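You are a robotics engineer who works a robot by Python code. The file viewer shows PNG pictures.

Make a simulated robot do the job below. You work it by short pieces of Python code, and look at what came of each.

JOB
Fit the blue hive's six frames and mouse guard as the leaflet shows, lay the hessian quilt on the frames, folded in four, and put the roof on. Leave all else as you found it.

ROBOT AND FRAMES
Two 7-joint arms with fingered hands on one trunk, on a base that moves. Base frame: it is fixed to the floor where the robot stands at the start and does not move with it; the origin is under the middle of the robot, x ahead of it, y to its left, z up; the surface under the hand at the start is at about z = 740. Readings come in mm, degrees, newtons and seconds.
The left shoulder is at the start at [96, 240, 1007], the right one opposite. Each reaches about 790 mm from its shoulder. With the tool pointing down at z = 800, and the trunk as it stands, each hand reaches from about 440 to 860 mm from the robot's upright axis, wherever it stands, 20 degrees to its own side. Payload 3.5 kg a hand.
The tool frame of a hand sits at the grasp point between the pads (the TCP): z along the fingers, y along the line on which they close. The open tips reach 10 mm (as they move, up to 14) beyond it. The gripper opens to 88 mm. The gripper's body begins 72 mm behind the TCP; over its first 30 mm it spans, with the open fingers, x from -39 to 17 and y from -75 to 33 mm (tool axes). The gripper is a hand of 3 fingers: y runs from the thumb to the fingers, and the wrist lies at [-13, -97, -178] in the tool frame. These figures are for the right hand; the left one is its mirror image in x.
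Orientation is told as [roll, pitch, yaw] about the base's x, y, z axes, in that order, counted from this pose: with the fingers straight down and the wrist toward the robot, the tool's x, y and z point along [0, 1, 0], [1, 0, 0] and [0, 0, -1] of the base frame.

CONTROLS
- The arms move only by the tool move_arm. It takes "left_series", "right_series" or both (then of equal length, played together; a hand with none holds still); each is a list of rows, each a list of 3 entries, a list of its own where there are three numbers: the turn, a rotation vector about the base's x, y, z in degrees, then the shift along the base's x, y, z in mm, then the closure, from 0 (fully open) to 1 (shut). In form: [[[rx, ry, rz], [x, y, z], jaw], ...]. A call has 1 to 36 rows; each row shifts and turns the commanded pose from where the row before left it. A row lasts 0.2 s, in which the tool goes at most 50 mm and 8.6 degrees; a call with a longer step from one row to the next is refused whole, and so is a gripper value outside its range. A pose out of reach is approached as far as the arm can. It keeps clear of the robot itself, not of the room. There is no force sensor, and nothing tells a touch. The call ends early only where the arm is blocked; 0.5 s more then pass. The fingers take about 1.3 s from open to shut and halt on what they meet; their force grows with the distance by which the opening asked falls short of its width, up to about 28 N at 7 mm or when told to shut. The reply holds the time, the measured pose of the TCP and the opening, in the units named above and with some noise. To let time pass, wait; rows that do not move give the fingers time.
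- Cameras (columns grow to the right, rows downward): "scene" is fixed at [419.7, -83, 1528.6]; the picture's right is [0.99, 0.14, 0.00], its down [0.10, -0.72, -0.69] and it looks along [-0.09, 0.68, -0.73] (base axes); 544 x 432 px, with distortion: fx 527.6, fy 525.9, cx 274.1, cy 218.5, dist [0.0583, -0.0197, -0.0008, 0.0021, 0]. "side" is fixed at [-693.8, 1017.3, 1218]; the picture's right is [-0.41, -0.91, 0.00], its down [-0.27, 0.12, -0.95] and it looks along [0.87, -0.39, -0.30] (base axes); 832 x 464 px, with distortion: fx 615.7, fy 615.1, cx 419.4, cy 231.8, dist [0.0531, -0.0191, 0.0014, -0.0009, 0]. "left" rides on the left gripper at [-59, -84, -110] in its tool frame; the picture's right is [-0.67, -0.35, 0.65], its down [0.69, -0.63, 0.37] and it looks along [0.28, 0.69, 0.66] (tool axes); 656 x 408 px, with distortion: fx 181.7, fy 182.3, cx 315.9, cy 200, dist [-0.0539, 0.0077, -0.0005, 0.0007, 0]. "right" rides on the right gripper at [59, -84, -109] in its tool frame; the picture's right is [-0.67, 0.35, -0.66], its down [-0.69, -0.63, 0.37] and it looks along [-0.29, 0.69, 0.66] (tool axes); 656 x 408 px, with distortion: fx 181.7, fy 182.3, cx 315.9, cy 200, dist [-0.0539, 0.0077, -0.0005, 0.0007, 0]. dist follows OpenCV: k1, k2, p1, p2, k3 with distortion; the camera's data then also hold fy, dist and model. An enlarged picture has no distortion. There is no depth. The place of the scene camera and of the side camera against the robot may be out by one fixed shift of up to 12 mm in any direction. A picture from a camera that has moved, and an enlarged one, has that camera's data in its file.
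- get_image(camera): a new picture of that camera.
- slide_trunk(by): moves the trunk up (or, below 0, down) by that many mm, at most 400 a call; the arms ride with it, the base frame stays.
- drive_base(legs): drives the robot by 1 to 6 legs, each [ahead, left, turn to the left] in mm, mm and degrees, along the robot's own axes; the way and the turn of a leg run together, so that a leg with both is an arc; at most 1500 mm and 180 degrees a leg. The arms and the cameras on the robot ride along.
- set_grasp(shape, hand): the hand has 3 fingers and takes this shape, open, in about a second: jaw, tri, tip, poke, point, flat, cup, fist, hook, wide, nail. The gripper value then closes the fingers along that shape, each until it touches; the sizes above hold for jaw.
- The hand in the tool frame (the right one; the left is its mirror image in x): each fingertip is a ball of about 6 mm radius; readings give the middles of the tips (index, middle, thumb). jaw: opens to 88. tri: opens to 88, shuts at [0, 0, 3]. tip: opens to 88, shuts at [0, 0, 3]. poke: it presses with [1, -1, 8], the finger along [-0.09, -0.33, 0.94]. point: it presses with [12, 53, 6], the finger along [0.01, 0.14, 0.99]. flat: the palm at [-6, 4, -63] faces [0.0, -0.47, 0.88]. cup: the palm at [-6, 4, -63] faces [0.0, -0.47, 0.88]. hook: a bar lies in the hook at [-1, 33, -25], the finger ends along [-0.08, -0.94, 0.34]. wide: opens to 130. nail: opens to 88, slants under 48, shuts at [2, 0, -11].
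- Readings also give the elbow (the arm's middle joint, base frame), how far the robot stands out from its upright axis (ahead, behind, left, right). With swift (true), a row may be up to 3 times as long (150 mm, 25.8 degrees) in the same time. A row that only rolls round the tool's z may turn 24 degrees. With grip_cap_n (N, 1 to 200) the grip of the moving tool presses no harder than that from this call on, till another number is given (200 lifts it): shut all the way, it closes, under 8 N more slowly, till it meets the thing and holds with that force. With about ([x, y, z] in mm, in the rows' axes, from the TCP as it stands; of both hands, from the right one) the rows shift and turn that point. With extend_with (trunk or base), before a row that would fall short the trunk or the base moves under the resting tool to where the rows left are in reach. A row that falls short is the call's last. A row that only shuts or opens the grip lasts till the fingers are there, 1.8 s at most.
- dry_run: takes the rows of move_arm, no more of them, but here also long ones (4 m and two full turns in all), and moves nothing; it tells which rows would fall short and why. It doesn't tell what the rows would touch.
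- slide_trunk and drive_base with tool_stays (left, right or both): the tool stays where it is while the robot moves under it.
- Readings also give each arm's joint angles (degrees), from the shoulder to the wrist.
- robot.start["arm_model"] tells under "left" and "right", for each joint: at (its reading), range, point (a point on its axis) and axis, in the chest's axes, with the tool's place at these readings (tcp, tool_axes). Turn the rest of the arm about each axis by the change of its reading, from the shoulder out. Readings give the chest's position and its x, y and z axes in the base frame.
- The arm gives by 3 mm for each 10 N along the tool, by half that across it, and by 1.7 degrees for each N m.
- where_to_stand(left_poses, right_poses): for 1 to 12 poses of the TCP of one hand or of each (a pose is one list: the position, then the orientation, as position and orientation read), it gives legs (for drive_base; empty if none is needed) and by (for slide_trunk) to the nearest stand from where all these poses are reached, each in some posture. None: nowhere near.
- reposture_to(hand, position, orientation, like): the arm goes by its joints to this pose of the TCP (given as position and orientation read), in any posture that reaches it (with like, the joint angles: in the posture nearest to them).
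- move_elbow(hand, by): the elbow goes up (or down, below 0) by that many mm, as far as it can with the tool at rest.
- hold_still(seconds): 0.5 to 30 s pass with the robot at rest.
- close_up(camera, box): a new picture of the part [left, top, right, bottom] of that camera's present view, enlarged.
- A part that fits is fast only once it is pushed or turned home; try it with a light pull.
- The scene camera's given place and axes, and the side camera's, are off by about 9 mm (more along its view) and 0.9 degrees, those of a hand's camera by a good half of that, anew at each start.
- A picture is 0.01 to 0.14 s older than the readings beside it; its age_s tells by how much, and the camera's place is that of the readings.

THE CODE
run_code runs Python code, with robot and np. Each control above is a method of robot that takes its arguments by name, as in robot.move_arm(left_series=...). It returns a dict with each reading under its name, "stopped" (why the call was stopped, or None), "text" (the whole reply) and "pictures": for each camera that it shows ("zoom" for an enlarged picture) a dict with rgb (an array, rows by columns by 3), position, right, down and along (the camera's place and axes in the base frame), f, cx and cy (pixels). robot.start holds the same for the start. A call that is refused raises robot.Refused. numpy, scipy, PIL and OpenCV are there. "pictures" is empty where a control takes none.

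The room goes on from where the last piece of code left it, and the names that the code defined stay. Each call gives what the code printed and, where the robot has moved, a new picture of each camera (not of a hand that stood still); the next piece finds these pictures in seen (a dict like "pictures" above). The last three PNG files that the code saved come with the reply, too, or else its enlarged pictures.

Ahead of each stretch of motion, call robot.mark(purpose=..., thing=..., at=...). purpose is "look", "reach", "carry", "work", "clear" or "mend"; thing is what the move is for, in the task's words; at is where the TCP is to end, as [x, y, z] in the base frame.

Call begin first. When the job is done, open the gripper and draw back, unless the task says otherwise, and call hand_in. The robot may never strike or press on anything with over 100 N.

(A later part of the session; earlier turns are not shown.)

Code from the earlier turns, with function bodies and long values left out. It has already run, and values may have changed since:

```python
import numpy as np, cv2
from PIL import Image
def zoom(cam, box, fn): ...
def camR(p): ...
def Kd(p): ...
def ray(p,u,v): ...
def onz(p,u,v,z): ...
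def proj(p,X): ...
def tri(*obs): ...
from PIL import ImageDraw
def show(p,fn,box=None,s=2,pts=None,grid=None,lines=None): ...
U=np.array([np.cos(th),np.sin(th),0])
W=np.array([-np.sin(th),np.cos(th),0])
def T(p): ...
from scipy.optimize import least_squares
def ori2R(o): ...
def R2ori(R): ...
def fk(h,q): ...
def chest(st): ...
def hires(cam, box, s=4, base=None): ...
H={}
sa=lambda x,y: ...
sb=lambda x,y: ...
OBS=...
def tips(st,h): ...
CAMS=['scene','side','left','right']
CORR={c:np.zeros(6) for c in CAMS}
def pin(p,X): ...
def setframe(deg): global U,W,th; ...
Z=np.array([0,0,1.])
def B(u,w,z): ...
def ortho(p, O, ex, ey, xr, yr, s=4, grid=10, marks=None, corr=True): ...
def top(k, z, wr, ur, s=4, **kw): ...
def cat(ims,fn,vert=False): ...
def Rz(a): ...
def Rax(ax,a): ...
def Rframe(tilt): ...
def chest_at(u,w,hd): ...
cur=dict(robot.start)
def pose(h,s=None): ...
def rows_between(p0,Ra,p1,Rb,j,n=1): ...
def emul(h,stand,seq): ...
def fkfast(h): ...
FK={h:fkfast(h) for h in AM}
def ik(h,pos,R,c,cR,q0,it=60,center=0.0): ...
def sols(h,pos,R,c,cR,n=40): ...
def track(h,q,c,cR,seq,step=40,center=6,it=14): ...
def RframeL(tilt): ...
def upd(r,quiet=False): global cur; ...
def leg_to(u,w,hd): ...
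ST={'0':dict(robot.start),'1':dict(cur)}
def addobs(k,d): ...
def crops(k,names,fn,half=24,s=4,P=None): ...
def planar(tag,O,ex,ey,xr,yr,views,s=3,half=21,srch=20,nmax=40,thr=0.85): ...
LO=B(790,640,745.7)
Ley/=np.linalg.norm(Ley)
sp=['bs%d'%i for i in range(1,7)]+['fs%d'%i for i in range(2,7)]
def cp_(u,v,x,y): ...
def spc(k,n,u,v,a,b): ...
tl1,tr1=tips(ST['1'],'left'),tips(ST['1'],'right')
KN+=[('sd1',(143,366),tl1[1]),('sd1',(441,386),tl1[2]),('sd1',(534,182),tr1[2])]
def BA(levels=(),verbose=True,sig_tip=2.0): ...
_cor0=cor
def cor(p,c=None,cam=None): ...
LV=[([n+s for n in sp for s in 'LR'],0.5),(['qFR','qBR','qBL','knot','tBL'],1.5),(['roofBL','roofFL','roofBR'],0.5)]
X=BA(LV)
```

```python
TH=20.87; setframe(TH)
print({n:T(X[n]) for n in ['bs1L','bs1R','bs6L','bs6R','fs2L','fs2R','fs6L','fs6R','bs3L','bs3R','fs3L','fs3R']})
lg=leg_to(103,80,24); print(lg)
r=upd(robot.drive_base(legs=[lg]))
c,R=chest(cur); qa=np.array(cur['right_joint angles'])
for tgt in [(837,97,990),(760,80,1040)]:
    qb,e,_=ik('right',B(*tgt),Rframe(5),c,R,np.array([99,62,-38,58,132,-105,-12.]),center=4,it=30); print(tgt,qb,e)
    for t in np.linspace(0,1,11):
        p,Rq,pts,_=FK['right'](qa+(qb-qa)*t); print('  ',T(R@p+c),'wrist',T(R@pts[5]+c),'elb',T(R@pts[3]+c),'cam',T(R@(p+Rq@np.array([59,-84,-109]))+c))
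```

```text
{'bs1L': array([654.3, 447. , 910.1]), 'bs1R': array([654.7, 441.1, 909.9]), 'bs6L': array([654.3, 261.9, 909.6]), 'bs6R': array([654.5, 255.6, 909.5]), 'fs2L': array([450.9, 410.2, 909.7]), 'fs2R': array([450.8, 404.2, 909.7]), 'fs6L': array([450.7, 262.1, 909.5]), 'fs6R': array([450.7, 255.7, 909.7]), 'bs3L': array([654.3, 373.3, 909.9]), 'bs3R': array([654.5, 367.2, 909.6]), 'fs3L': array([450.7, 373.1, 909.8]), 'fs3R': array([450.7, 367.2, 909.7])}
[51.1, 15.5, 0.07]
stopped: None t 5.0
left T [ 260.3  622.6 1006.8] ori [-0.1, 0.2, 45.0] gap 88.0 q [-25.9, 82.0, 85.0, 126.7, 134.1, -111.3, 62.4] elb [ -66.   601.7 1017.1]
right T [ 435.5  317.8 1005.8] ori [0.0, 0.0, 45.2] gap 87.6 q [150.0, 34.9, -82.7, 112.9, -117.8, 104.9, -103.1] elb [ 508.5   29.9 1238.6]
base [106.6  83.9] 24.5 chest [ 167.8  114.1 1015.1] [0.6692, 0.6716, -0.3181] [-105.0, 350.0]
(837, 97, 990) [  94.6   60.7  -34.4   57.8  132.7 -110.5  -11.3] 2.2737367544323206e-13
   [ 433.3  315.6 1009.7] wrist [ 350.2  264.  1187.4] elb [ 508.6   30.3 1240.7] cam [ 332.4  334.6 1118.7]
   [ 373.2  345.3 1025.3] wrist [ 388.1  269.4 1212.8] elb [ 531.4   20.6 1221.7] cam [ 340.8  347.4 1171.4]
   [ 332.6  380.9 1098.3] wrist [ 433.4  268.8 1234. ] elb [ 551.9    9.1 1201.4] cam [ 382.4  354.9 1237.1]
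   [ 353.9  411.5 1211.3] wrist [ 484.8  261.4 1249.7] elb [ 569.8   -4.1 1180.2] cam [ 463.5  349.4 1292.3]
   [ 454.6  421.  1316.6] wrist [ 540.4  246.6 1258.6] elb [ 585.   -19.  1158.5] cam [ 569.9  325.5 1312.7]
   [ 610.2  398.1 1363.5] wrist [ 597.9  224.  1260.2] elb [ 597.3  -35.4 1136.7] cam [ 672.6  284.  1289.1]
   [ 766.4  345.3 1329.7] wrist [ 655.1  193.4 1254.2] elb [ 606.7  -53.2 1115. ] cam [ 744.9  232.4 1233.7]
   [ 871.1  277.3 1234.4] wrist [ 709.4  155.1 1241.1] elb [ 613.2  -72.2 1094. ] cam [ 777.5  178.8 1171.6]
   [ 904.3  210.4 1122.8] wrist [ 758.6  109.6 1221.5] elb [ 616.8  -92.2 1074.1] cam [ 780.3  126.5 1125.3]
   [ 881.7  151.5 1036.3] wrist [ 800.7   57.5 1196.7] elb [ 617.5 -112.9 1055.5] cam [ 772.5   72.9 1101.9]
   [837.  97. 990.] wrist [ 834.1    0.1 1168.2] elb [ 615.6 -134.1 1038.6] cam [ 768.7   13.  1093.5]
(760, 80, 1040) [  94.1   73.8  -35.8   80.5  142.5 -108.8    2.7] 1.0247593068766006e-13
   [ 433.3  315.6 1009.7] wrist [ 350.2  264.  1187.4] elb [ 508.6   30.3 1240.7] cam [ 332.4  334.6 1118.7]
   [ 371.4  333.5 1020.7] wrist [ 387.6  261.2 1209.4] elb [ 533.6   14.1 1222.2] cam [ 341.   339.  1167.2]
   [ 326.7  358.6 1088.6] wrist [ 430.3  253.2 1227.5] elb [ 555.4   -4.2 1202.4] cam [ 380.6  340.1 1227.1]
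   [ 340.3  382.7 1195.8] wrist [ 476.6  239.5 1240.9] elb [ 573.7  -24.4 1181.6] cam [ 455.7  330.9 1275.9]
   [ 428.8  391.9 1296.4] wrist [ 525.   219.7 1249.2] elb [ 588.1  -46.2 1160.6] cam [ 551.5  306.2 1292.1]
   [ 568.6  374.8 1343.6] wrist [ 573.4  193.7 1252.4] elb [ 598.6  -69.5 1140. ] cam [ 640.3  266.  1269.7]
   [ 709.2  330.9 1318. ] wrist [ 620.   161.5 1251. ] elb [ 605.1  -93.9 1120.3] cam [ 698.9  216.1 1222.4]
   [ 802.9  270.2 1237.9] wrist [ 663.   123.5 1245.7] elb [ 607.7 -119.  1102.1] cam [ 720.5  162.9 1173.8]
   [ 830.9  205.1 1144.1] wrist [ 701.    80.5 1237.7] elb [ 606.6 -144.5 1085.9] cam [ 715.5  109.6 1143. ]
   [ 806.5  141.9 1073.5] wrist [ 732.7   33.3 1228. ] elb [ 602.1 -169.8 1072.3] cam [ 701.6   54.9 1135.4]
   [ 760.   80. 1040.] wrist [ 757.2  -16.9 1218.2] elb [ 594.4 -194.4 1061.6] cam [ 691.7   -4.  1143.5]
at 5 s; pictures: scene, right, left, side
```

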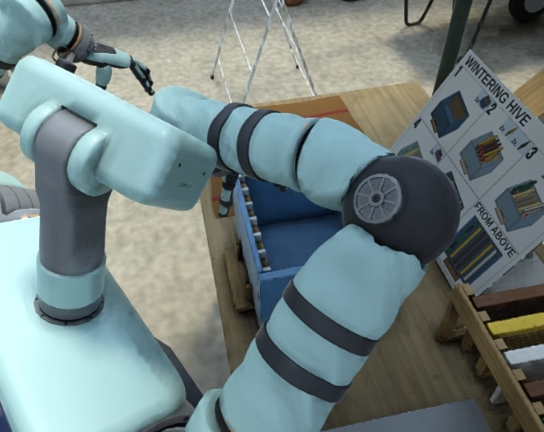

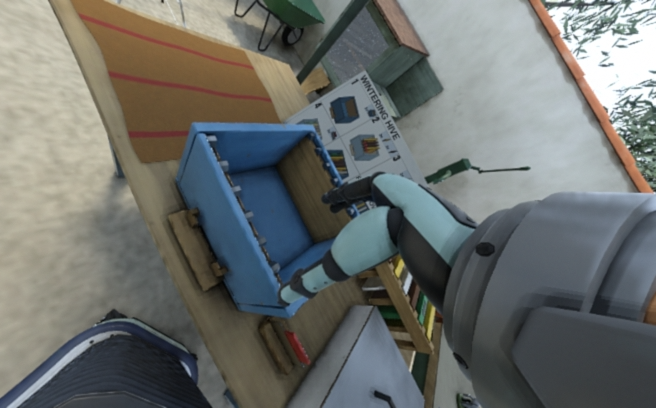

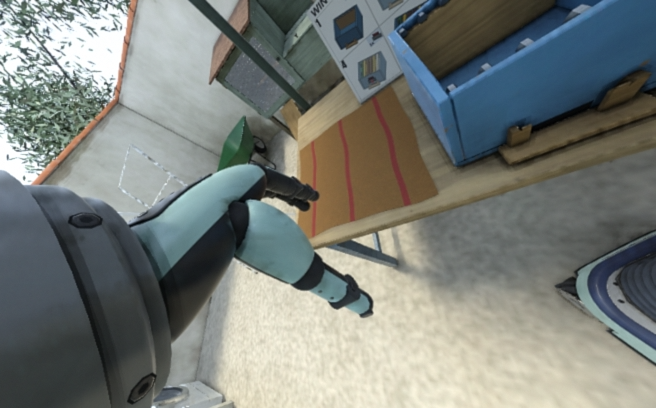

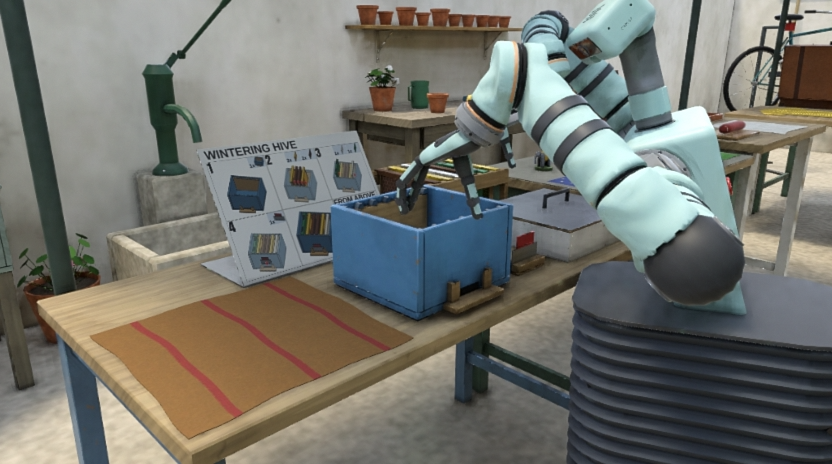

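```python
ST['2']=dict(cur)
H['r2']=hires('right',[155,110,380,380],5)
H['l2']=hires('left',[400,20,656,175],4)
Rf=Rframe(5); tgt=B(785,85,1020)
c,R=chest(cur)
qb,e,_=ik('right',tgt,Rf,c,R,np.array([99,62,-38,58,132,-105,-12.]),center=4,it=30); print(qb,e)
robot.mark(purpose='reach',thing='yellow frame',at=B(838,95,888).tolist())
try:
    r=upd(robot.reposture_to(hand='right',position=tgt.tolist(),orientation=R2ori(Rf).tolist(),like=qb.tolist())); print(r['text'][:300])
except robot.Refused as ex: print('refused',ex)
Image.fromarray(H['r2']['rgb']).save('a.png')
```

```text
[  92.8   70.1  -35.3   74.9  139.2 -108.7   -1.6] 2.842170943040401e-14
stopped: None t 9.9
left T [ 261.7  622.4 1007. ] ori [-0.1, 0.2, 45.0] gap 88.0 q [-24.5, 81.7, 83.8, 126.7, 134.1, -112.0, 62.7] elb [ -63.6  597.2 1013.8]
right T [ 786.5   84.4 1019.9] ori [-4.9, -0.1, 111.0] gap 87.9 q [92.6, 70.6, -35.1, 75.6, 139.6, -108.7, -1.2] elb [ 600.6 -180.4 1049.4]
base [106.4  83.8] 24.5 chest [ 168.8  112.3 1015.4] [0.669, 0.6721, -0.3174] [-105.0, 350.0]
time: 9.9
left_position: [22.8, 674.8, 1007.0]
left_orientation: [-0.1, 0.2, 45.0]
left_finger_gap: 88.0
left_shape: jaw
left_fingertips: [[-6.2, 49.7, 1.8], [8.8, 49.6, 2.6], [0.1, -49.8, 0.1]]
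left_joint angles: [-24.5, 81.7, 83.8, 126.7, 134.1, -112.0, 62.7]
left_elbow: [-272.2, 535.4, 1013.8]
ri
at 10 s; pictures: scene, right, side, a.png
```

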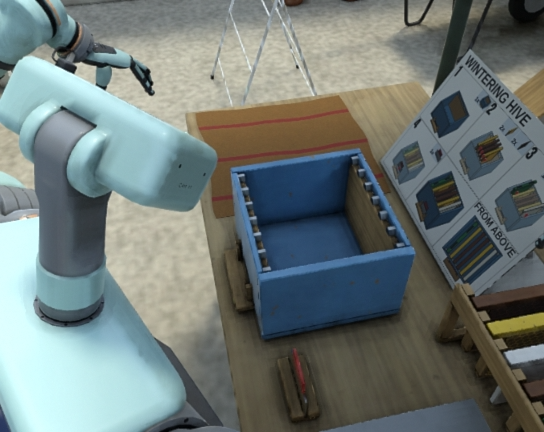

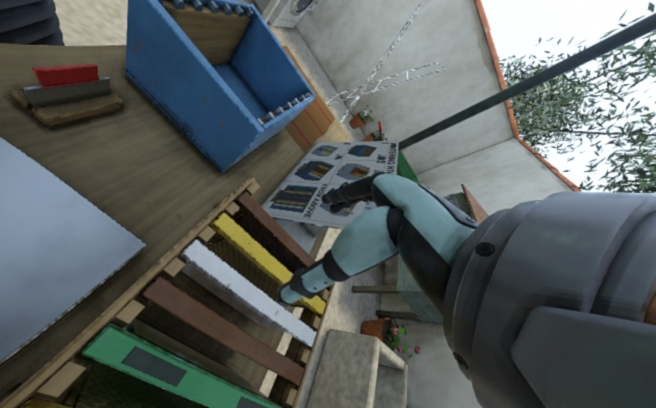

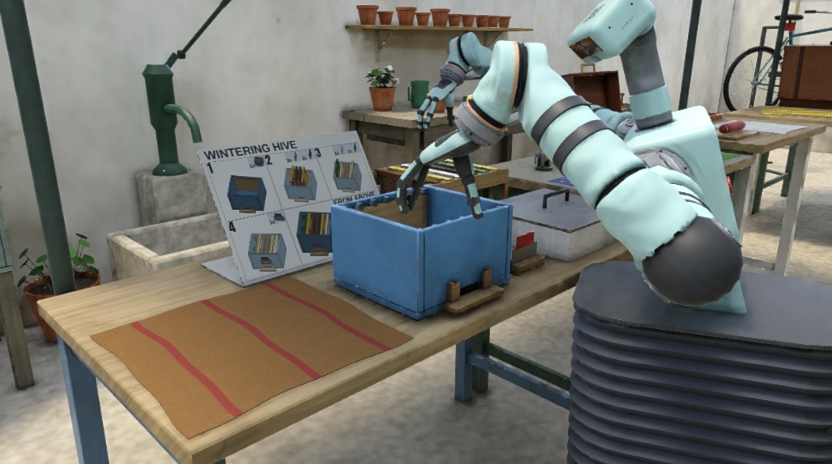

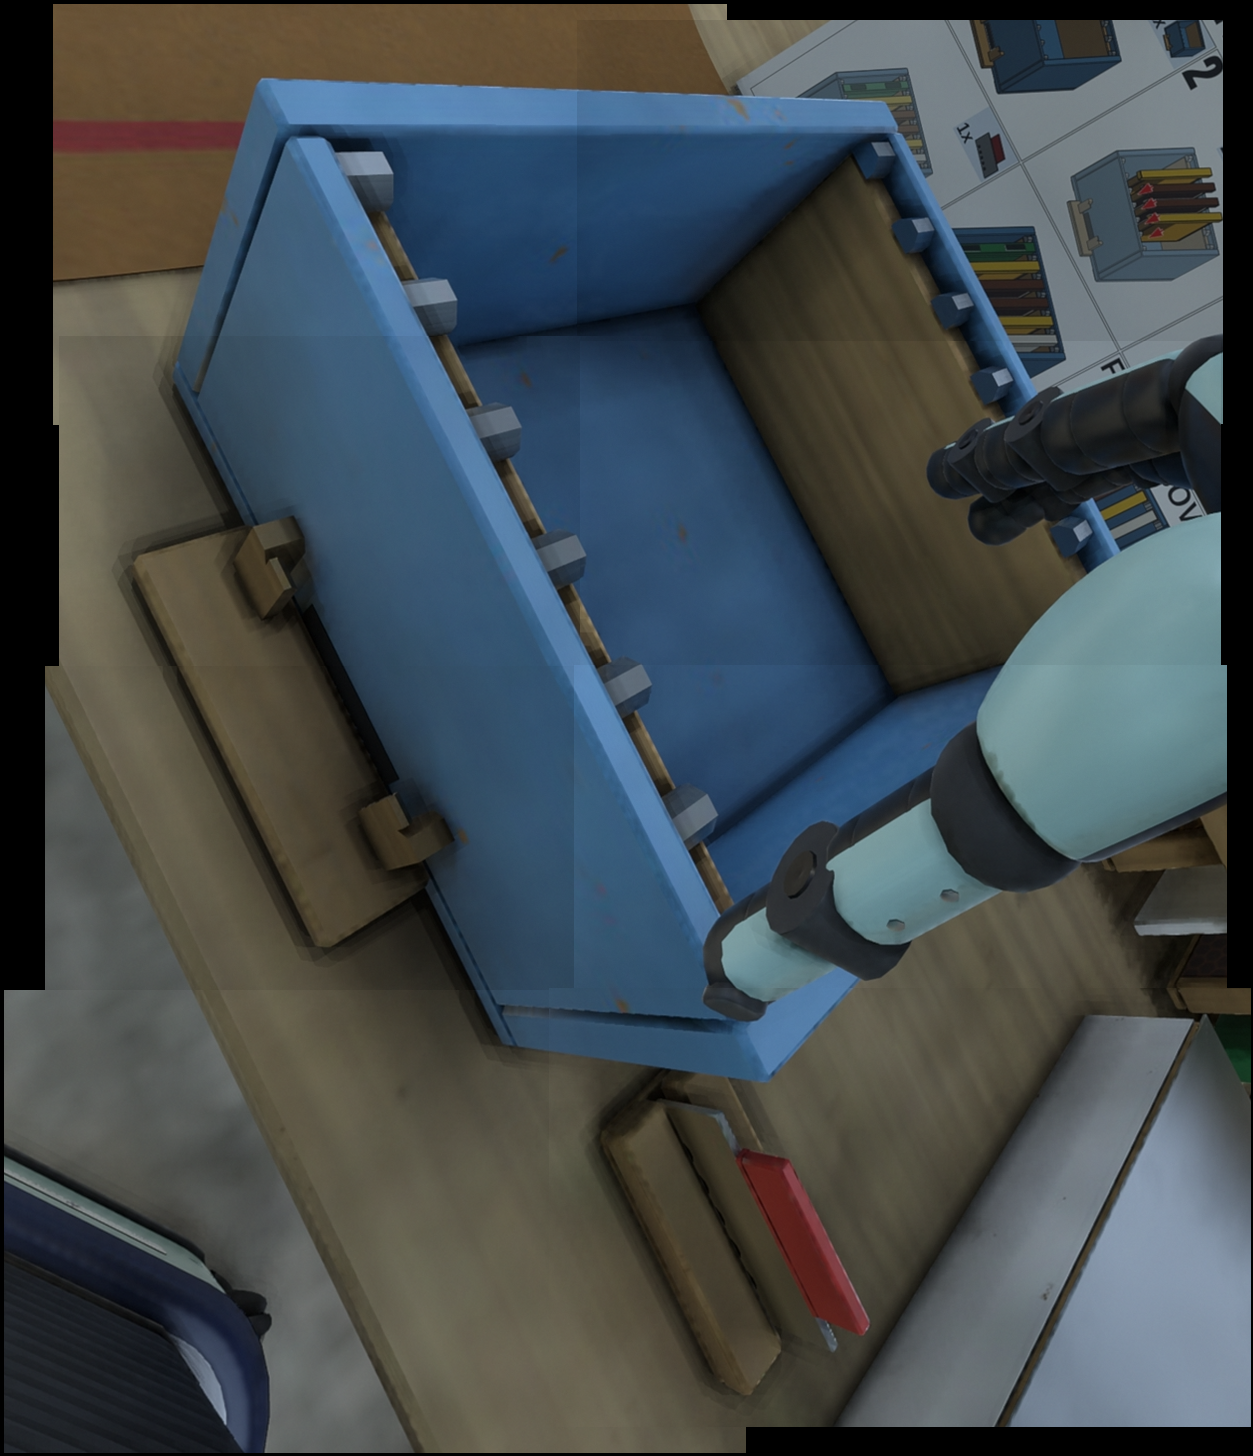

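```python
ST['3']=dict(cur)
H['r3']=hires('right',[0,0,410,408],4)
H['sc3']=hires('scene',[180,85,544,432],4)
Image.fromarray(H['r3']['rgb']).save('a.png')
nm=[n for n in X if '_' not in n]
crops('r3',nm,'b.png'); crops('r2',nm,'c.png')
```

```text
at 10 s; pictures: a.png, b.png, c.png
```

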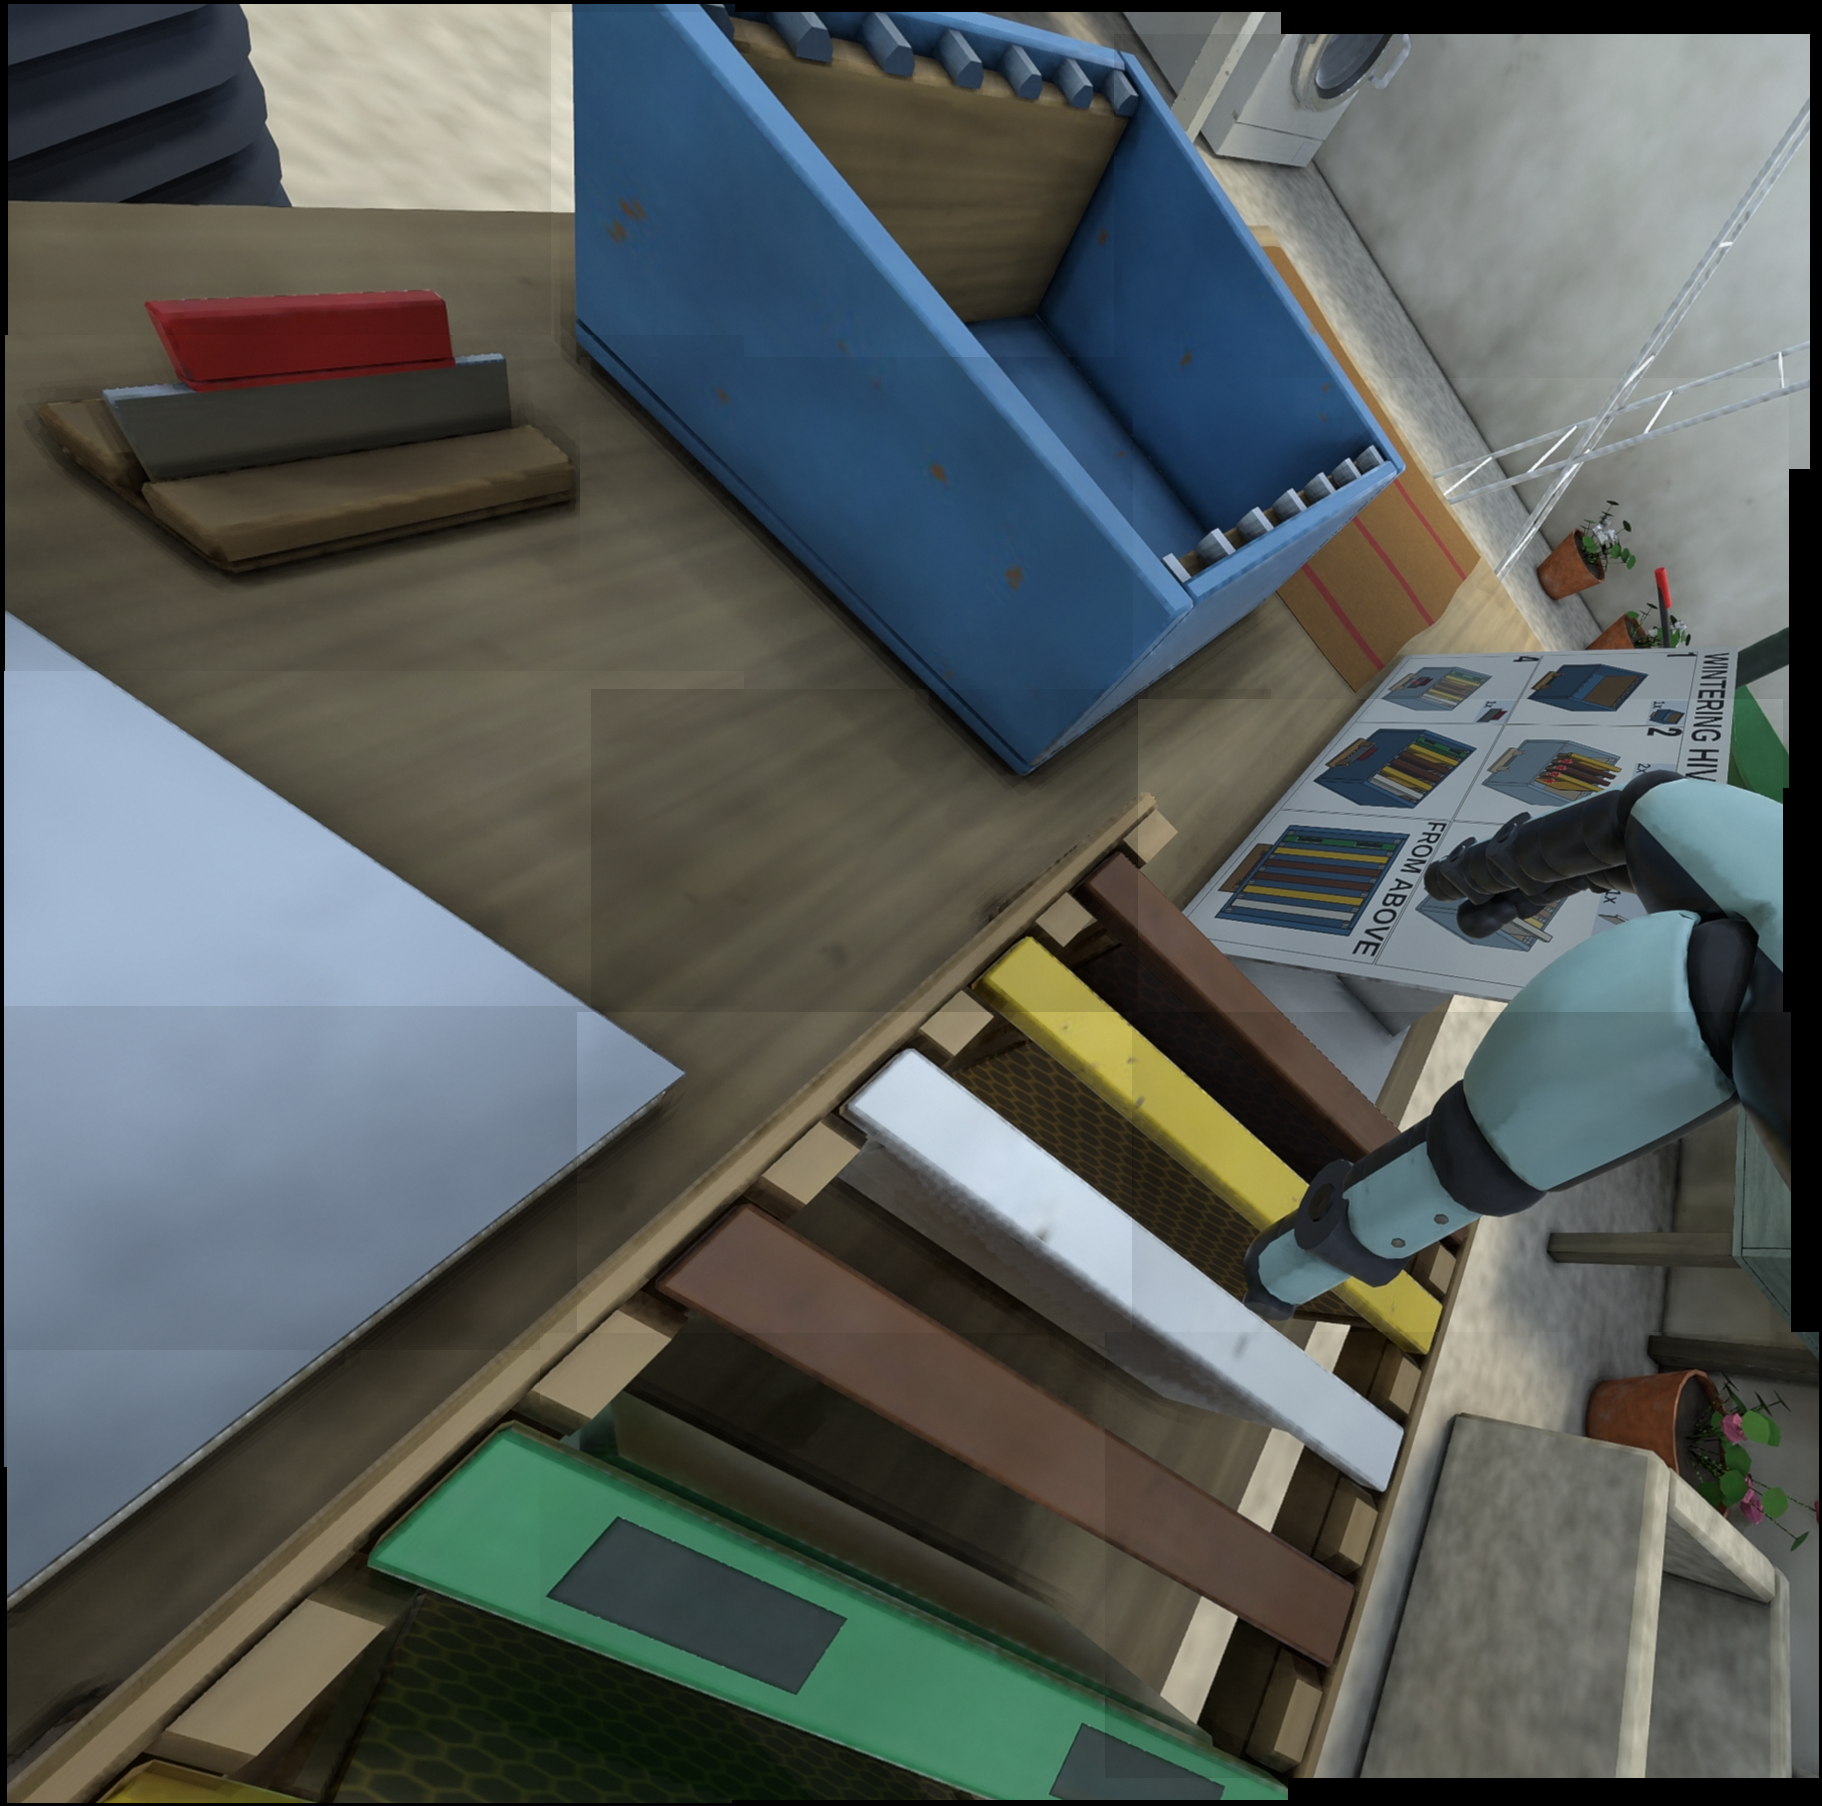

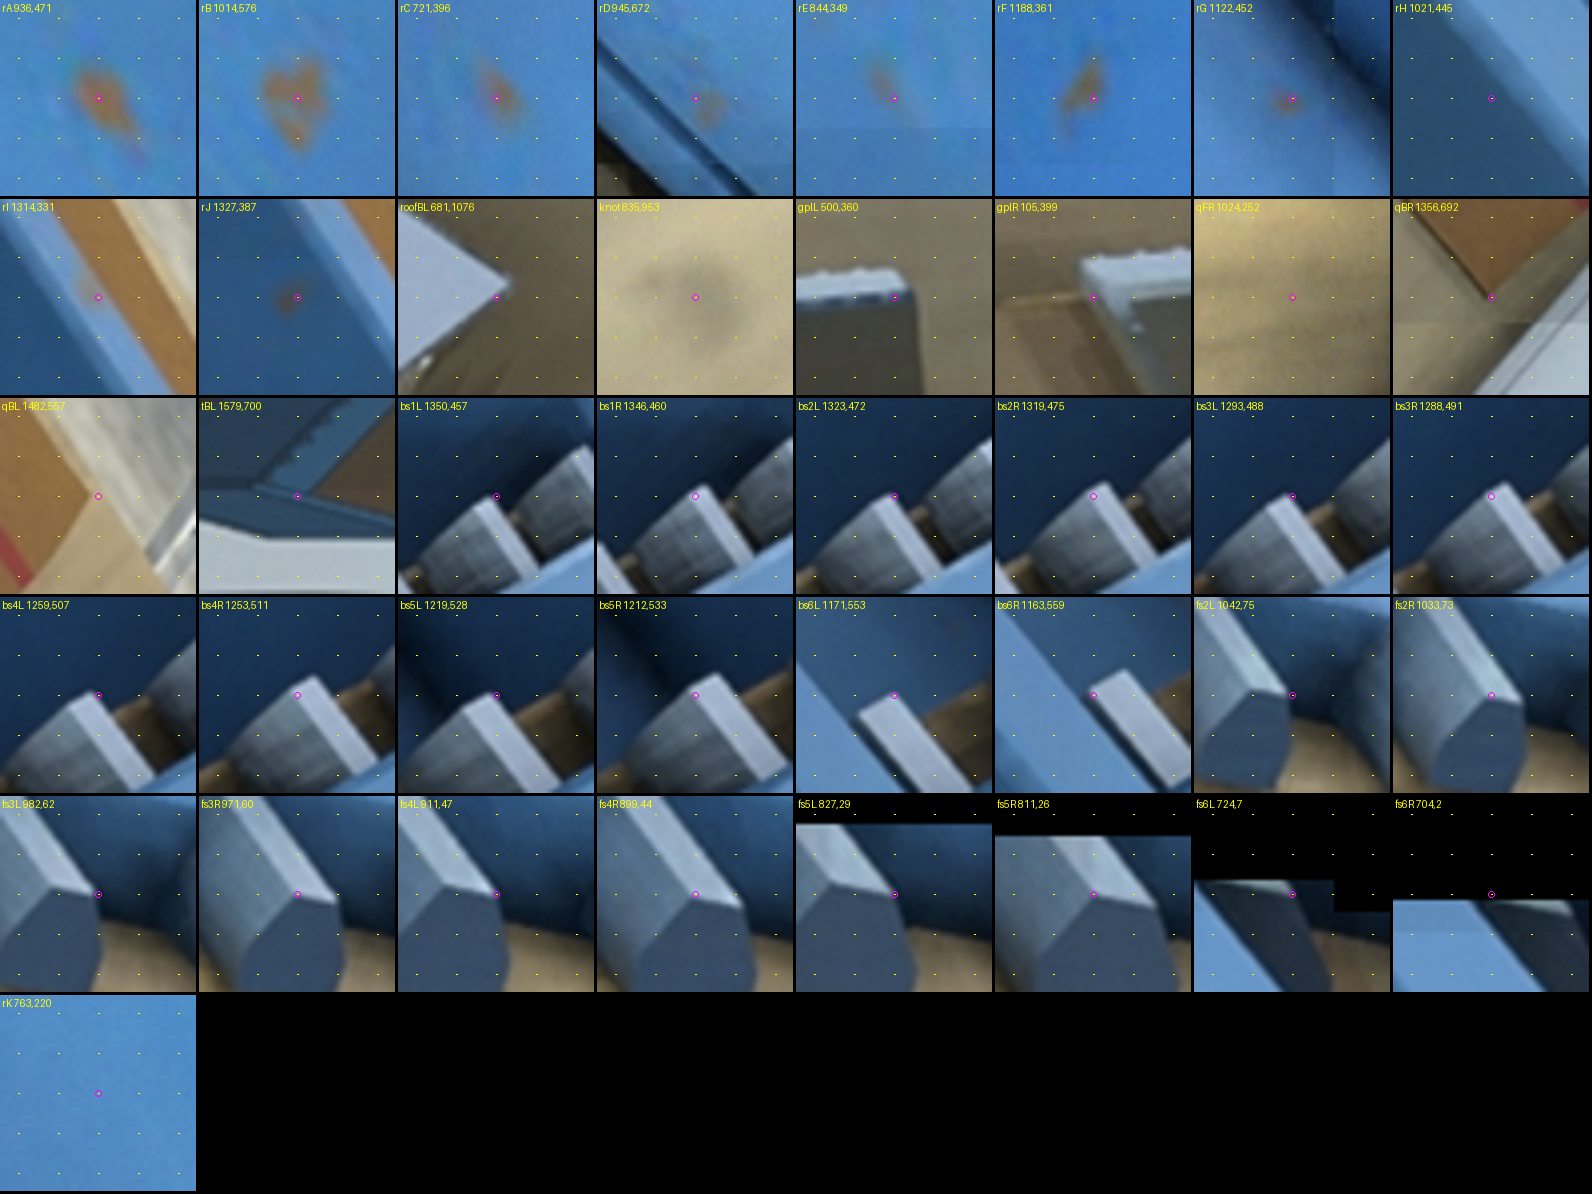

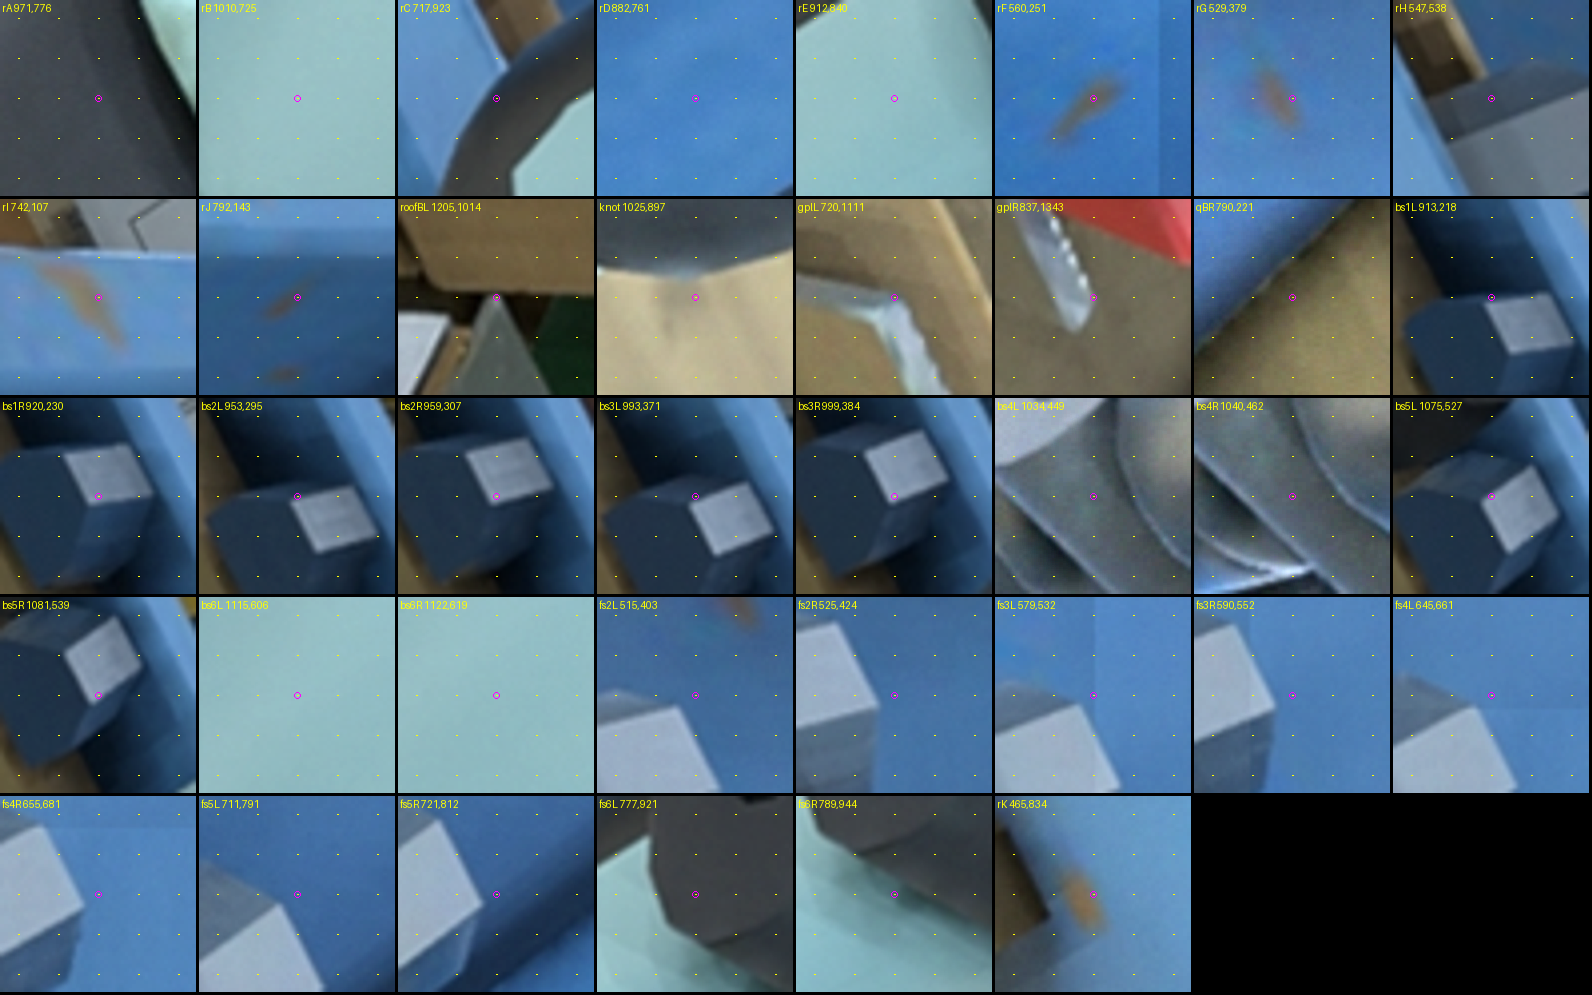

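```python
def pk(k,L):
    for n,u,v,x,y in L: OBS.setdefault(n,{})[k]=cp_(u,v,x,y)
pk('r3',[('rA',936,471,102,98),('rB',1014,576,295,98),('rC',721,396,498,95),('rF',1188,361,1084,90),('rG',1122,452,1286,101),('rJ',1327,387,291,299),('roofBL',681,1076,511,284),('knot',835,953,703,302),('qBR',1356,692,1491,294),('qBL',1482,557,91,493),
('bs1L',1350,457,490,497),('bs1R',1346,460,686,497),('bs2L',1323,472,889,494),('bs2R',1319,475,1087,494),('bs3L',1293,488,1287,494),('bs3R',1288,491,1485,495),('bs4L',1259,507,90,691),('bs4R',1253,511,291,691),('bs5L',1219,528,490,693),('bs5R',1212,533,689,692),('bs6L',1171,553,893,693),('bs6R',1163,559,1090,691),
('fs2L',1042,75,1287,695),('fs2R',1033,73,1486,696),('fs3L',982,62,94,894),('fs3R',971,60,292,894),('fs4L',911,47,495,895),('fs4R',899,44,691,895),('fs5L',827,29,893,894),('fs5R',811,26,1091,895)])
pk('r2',[('rF',560,251,1088,104),('rG',529,379,1278,99),('rI',742,107,87,298),('rJ',792,143,283,302),('roofBL',1205,1014,496,294),('bs1L',913,218,1484,301),('bs1R',920,230,90,505),('bs2L',953,295,290,502),('bs2R',959,307,492,504),('bs3L',993,371,689,504),('bs3R',999,384,891,503),('bs5L',1075,527,1481,504),('bs5R',1081,539,92,704),
('fs2L',515,403,679,707),('fs2R',525,424,879,705),('fs3L',579,532,1078,704),('fs3R',590,552,1275,707),('fs4L',645,661,1476,707),('fs4R',655,681,83,906),('fs5L',711,791,280,904),('fs5R',721,812,483,904),('rK',465,834,1083,899)])
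planar('leaf',LO,-W,Ley,(0,415),(0,300),['sc0','sd0','r1','l1','r0','r2','r3'])
planar('rack',895*Z,W,U,(200,-120),(700,970),['r3','r0','l0','sc0'],s=3,half=18,srch=12,thr=0.8)
import inspect
src=None
X=BA(LV,False); X=BA(LV,False)
print({n:T(X[n]) for n in ['bs1L','bs1R','bs6L','bs6R','fs2L','fs2R','fs6L','fs6R','bs3L','bs3R','fs3L','fs3R','knot','qBR']})
for n in X:
    if n.startswith('rack_'): print(n,T(X[n]),list(OBS[n]))
top('r3',895,(-110,200),(705,965),5).save('a.png')
```

```text
leaf {'sc0': 95, 'sd0': 78, 'r1': 60, 'l1': 32, 'r0': 3, 'r2': 30, 'r3': 76}
rack {'r3': 17, 'r0': 7, 'l0': 14, 'sc0': 9}
l0 [-0.19, -0.09, 0.2, -0.05, 0.04, -0.0]
l1 [0.16, 0.08, -0.18, 0.04, -0.01, -0.0]
r0 [-0.08, 0.08, -0.15, -0.01, 0.02, 0.15]
r1 [-0.29, 0.18, 0.1, 0.03, 0.05, -0.08]
r2 [0.26, -0.26, 0.21, -0.01, 0.02, 0.02]
r3 [0.09, -0.04, -0.17, -0.0, -0.09, -0.04]
scene [-6.48, 0.21, -17.44, -0.57, 0.85, -0.15] +- [0.91, 0.87, 1.01, 0.06, 0.06, 0.05]
side [-5.08, -6.69, -10.04, -0.05, 0.29, 0.18] +- [1.83, 1.76, 1.66, 0.08, 0.08, 0.06]
left [-4.26, -0.74, 7.08, -0.15, 0.61, -0.09] +- [0.63, 0.49, 0.65, 0.09, 0.1, 0.08]
right [-0.95, -5.44, -9.83, -0.07, 0.21, 0.38] +- [0.53, 0.44, 0.6, 0.07, 0.07, 0.07]
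cost 76.87529198644219 1350 dropped 0
l0 [-0.19, -0.09, 0.2, -0.05, 0.04, -0.0]
l1 [0.16, 0.08, -0.18, 0.04, -0.01, -0.0]
r0 [-0.08, 0.08, -0.15, -0.01, 0.02, 0.15]
r1 [-0.29, 0.18, 0.1, 0.03, 0.05, -0.08]
r2 [0.26, -0.26, 0.21, -0.01, 0.02, 0.02]
r3 [0.09, -0.04, -0.17, -0.0, -0.09, -0.04]
scene [-6.48, 0.21, -17.44, -0.57, 0.85, -0.15] +- [0.91, 0.87, 1.01, 0.06, 0.06, 0.05]
side [-5.08, -6.69, -10.04, -0.05, 0.29, 0.18] +- [1.83, 1.76, 1.66, 0.08, 0.08, 0.06]
left [-4.26, -0.74, 7.08, -0.15, 0.61, -0.09] +- [0.63, 0.49, 0.65, 0.09, 0.1, 0.08]
right [-0.95, -5.44, -9.83, -0.07, 0.21, 0.38] +- [0.53, 0.44, 0.6, 0.07, 0.07, 0.07]
cost 76.87529199032564 1350 dropped 0
{'bs1L': array([653.2, 447.6, 910.1]), 'bs1R': array([653.5, 441.6, 909.8]), 'bs6L': array([653.4, 262.6, 909.9]), 'bs6R': array([653.6, 256.4, 909.7]), 'fs2L': array([449.9, 410.5, 909.9]), 'fs2R': array([449.8, 404.5, 909.9]), 'fs6L': array([449.9, 262.5, 909.8]), 'fs6R': array([450. , 256.1, 910. ]), 'bs3L': array([653.2, 373.8, 910. ]), 'bs3R': array([653.5, 367.8, 909.8]), 'fs3L': array([449.8, 373.4, 909.9]), 'fs3R': array([449.8, 367.5, 909.9]), 'knot': array([688.2, 113. , 742. ]), 'qBR': array([778.7, 540.1, 742.4])}
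rack_2 [948.9  57.9 894.5] ['r3', 'r0']
rack_5 [728.6  58.7 893.2] ['r3', 'sc0']
rack_6 [735.4  79.3 892. ] ['r3', 'l0', 'sc0']
rack_7 [948.7  41.9 894.7] ['r3', 'r0']
rack_9 [949.7 104.  894.1] ['r3', 'r0', 'l0']
rack_12 [728.4 104.6 893.7] ['r3', 'r0', 'l0', 'sc0']
rack_13 [728.9  42.8 893.5] ['r3', 'l0', 'sc0']
rack_15 [737.1 125.3 891.6] ['r3', 'l0', 'sc0']
rack_16 [735.2  21.9 892. ] ['r3', 'l0', 'sc0']
rack_17 [735.5 -23.8 891.6] ['r3', 'l0', 'sc0']
rack_20 [726.4 159.1 892.3] ['r3', 'l0', 'sc0']
rack_21 [726.5 -11.6 891.6] ['r3', 'l0', 'sc0']
rack_22 [734.6 -57.5 892.5] ['r3', 'l0']
rack_33 [951.   21.7 891.9] ['r3', 'r0', 'l0']
rack_34 [941.8 -12.9 892.5] ['r3', 'l0']
rack_35 [755.  -36.7 894.8] ['r3', 'r0', 'l0']
rack_38 [803.3 -37.1 894.6] ['r3', 'r0', 'l0']
at 10 s; pictures: a.png
```

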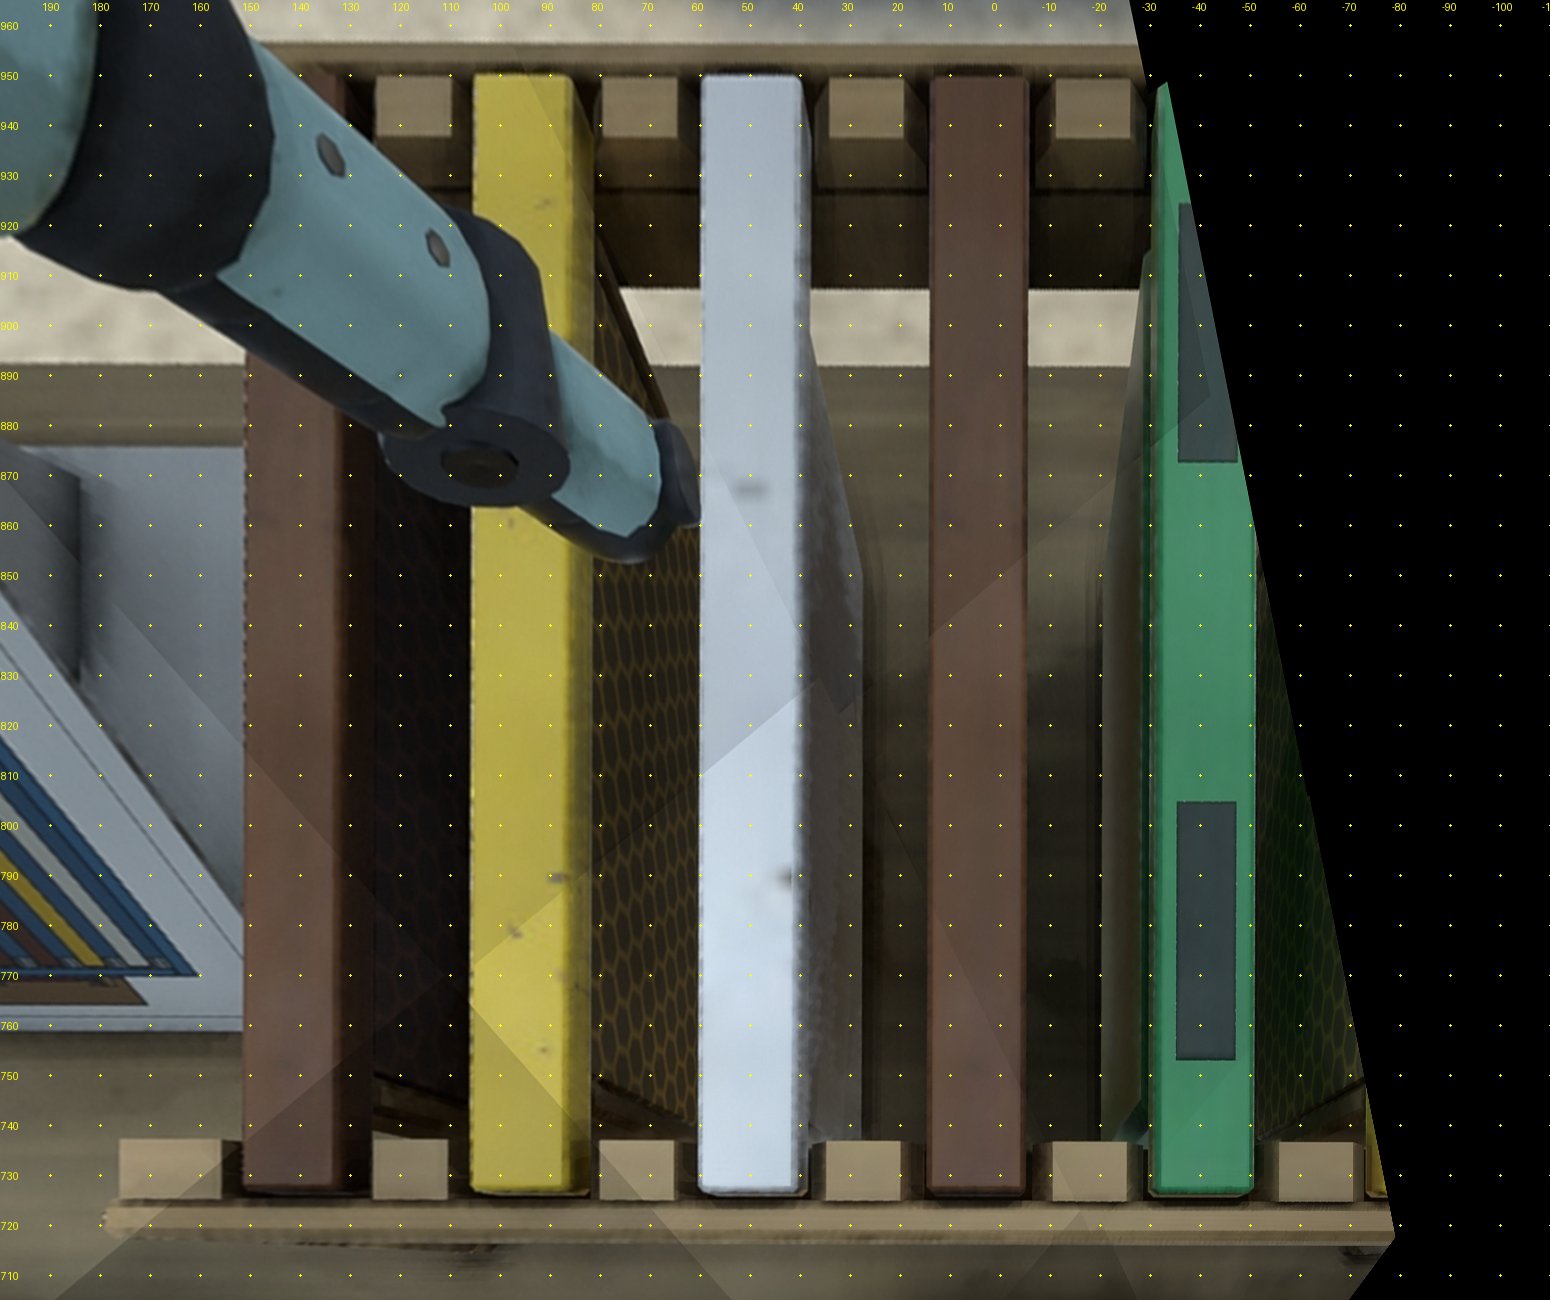

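```python
def front(k,u,wr,zr,s=4,**kw): return ortho(H[k] if isinstance(k,str) else k,u*U,W,Z,(wr[1],wr[0]),zr,s,**kw)
def sidev(k,w,ur,zr,s=4,**kw): return ortho(H[k] if isinstance(k,str) else k,w*W,U,Z,ur,zr,s,**kw)
cat([front(k,653.4,(330,500),(880,925),8,grid=5) for k in ['r2','l1','sd0']]+[front('r3',449.9,(290,460),(880,925),8,grid=5)],'a.png',True)
cat([sidev('sc3',85.7,(715,830),(740,905),5,grid=10),sidev('sd0',151.5,(860,975),(740,905),5,grid=10),sidev('l0',60,(715,830),(740,905),5)],'b.png')
cat([front('r0',743,(-110,190),(735,905),4),front('l0',743,(-110,190),(735,905),4)],'c.png',True)
```

```text
at 10 s; pictures: a.png, b.png, c.png
```

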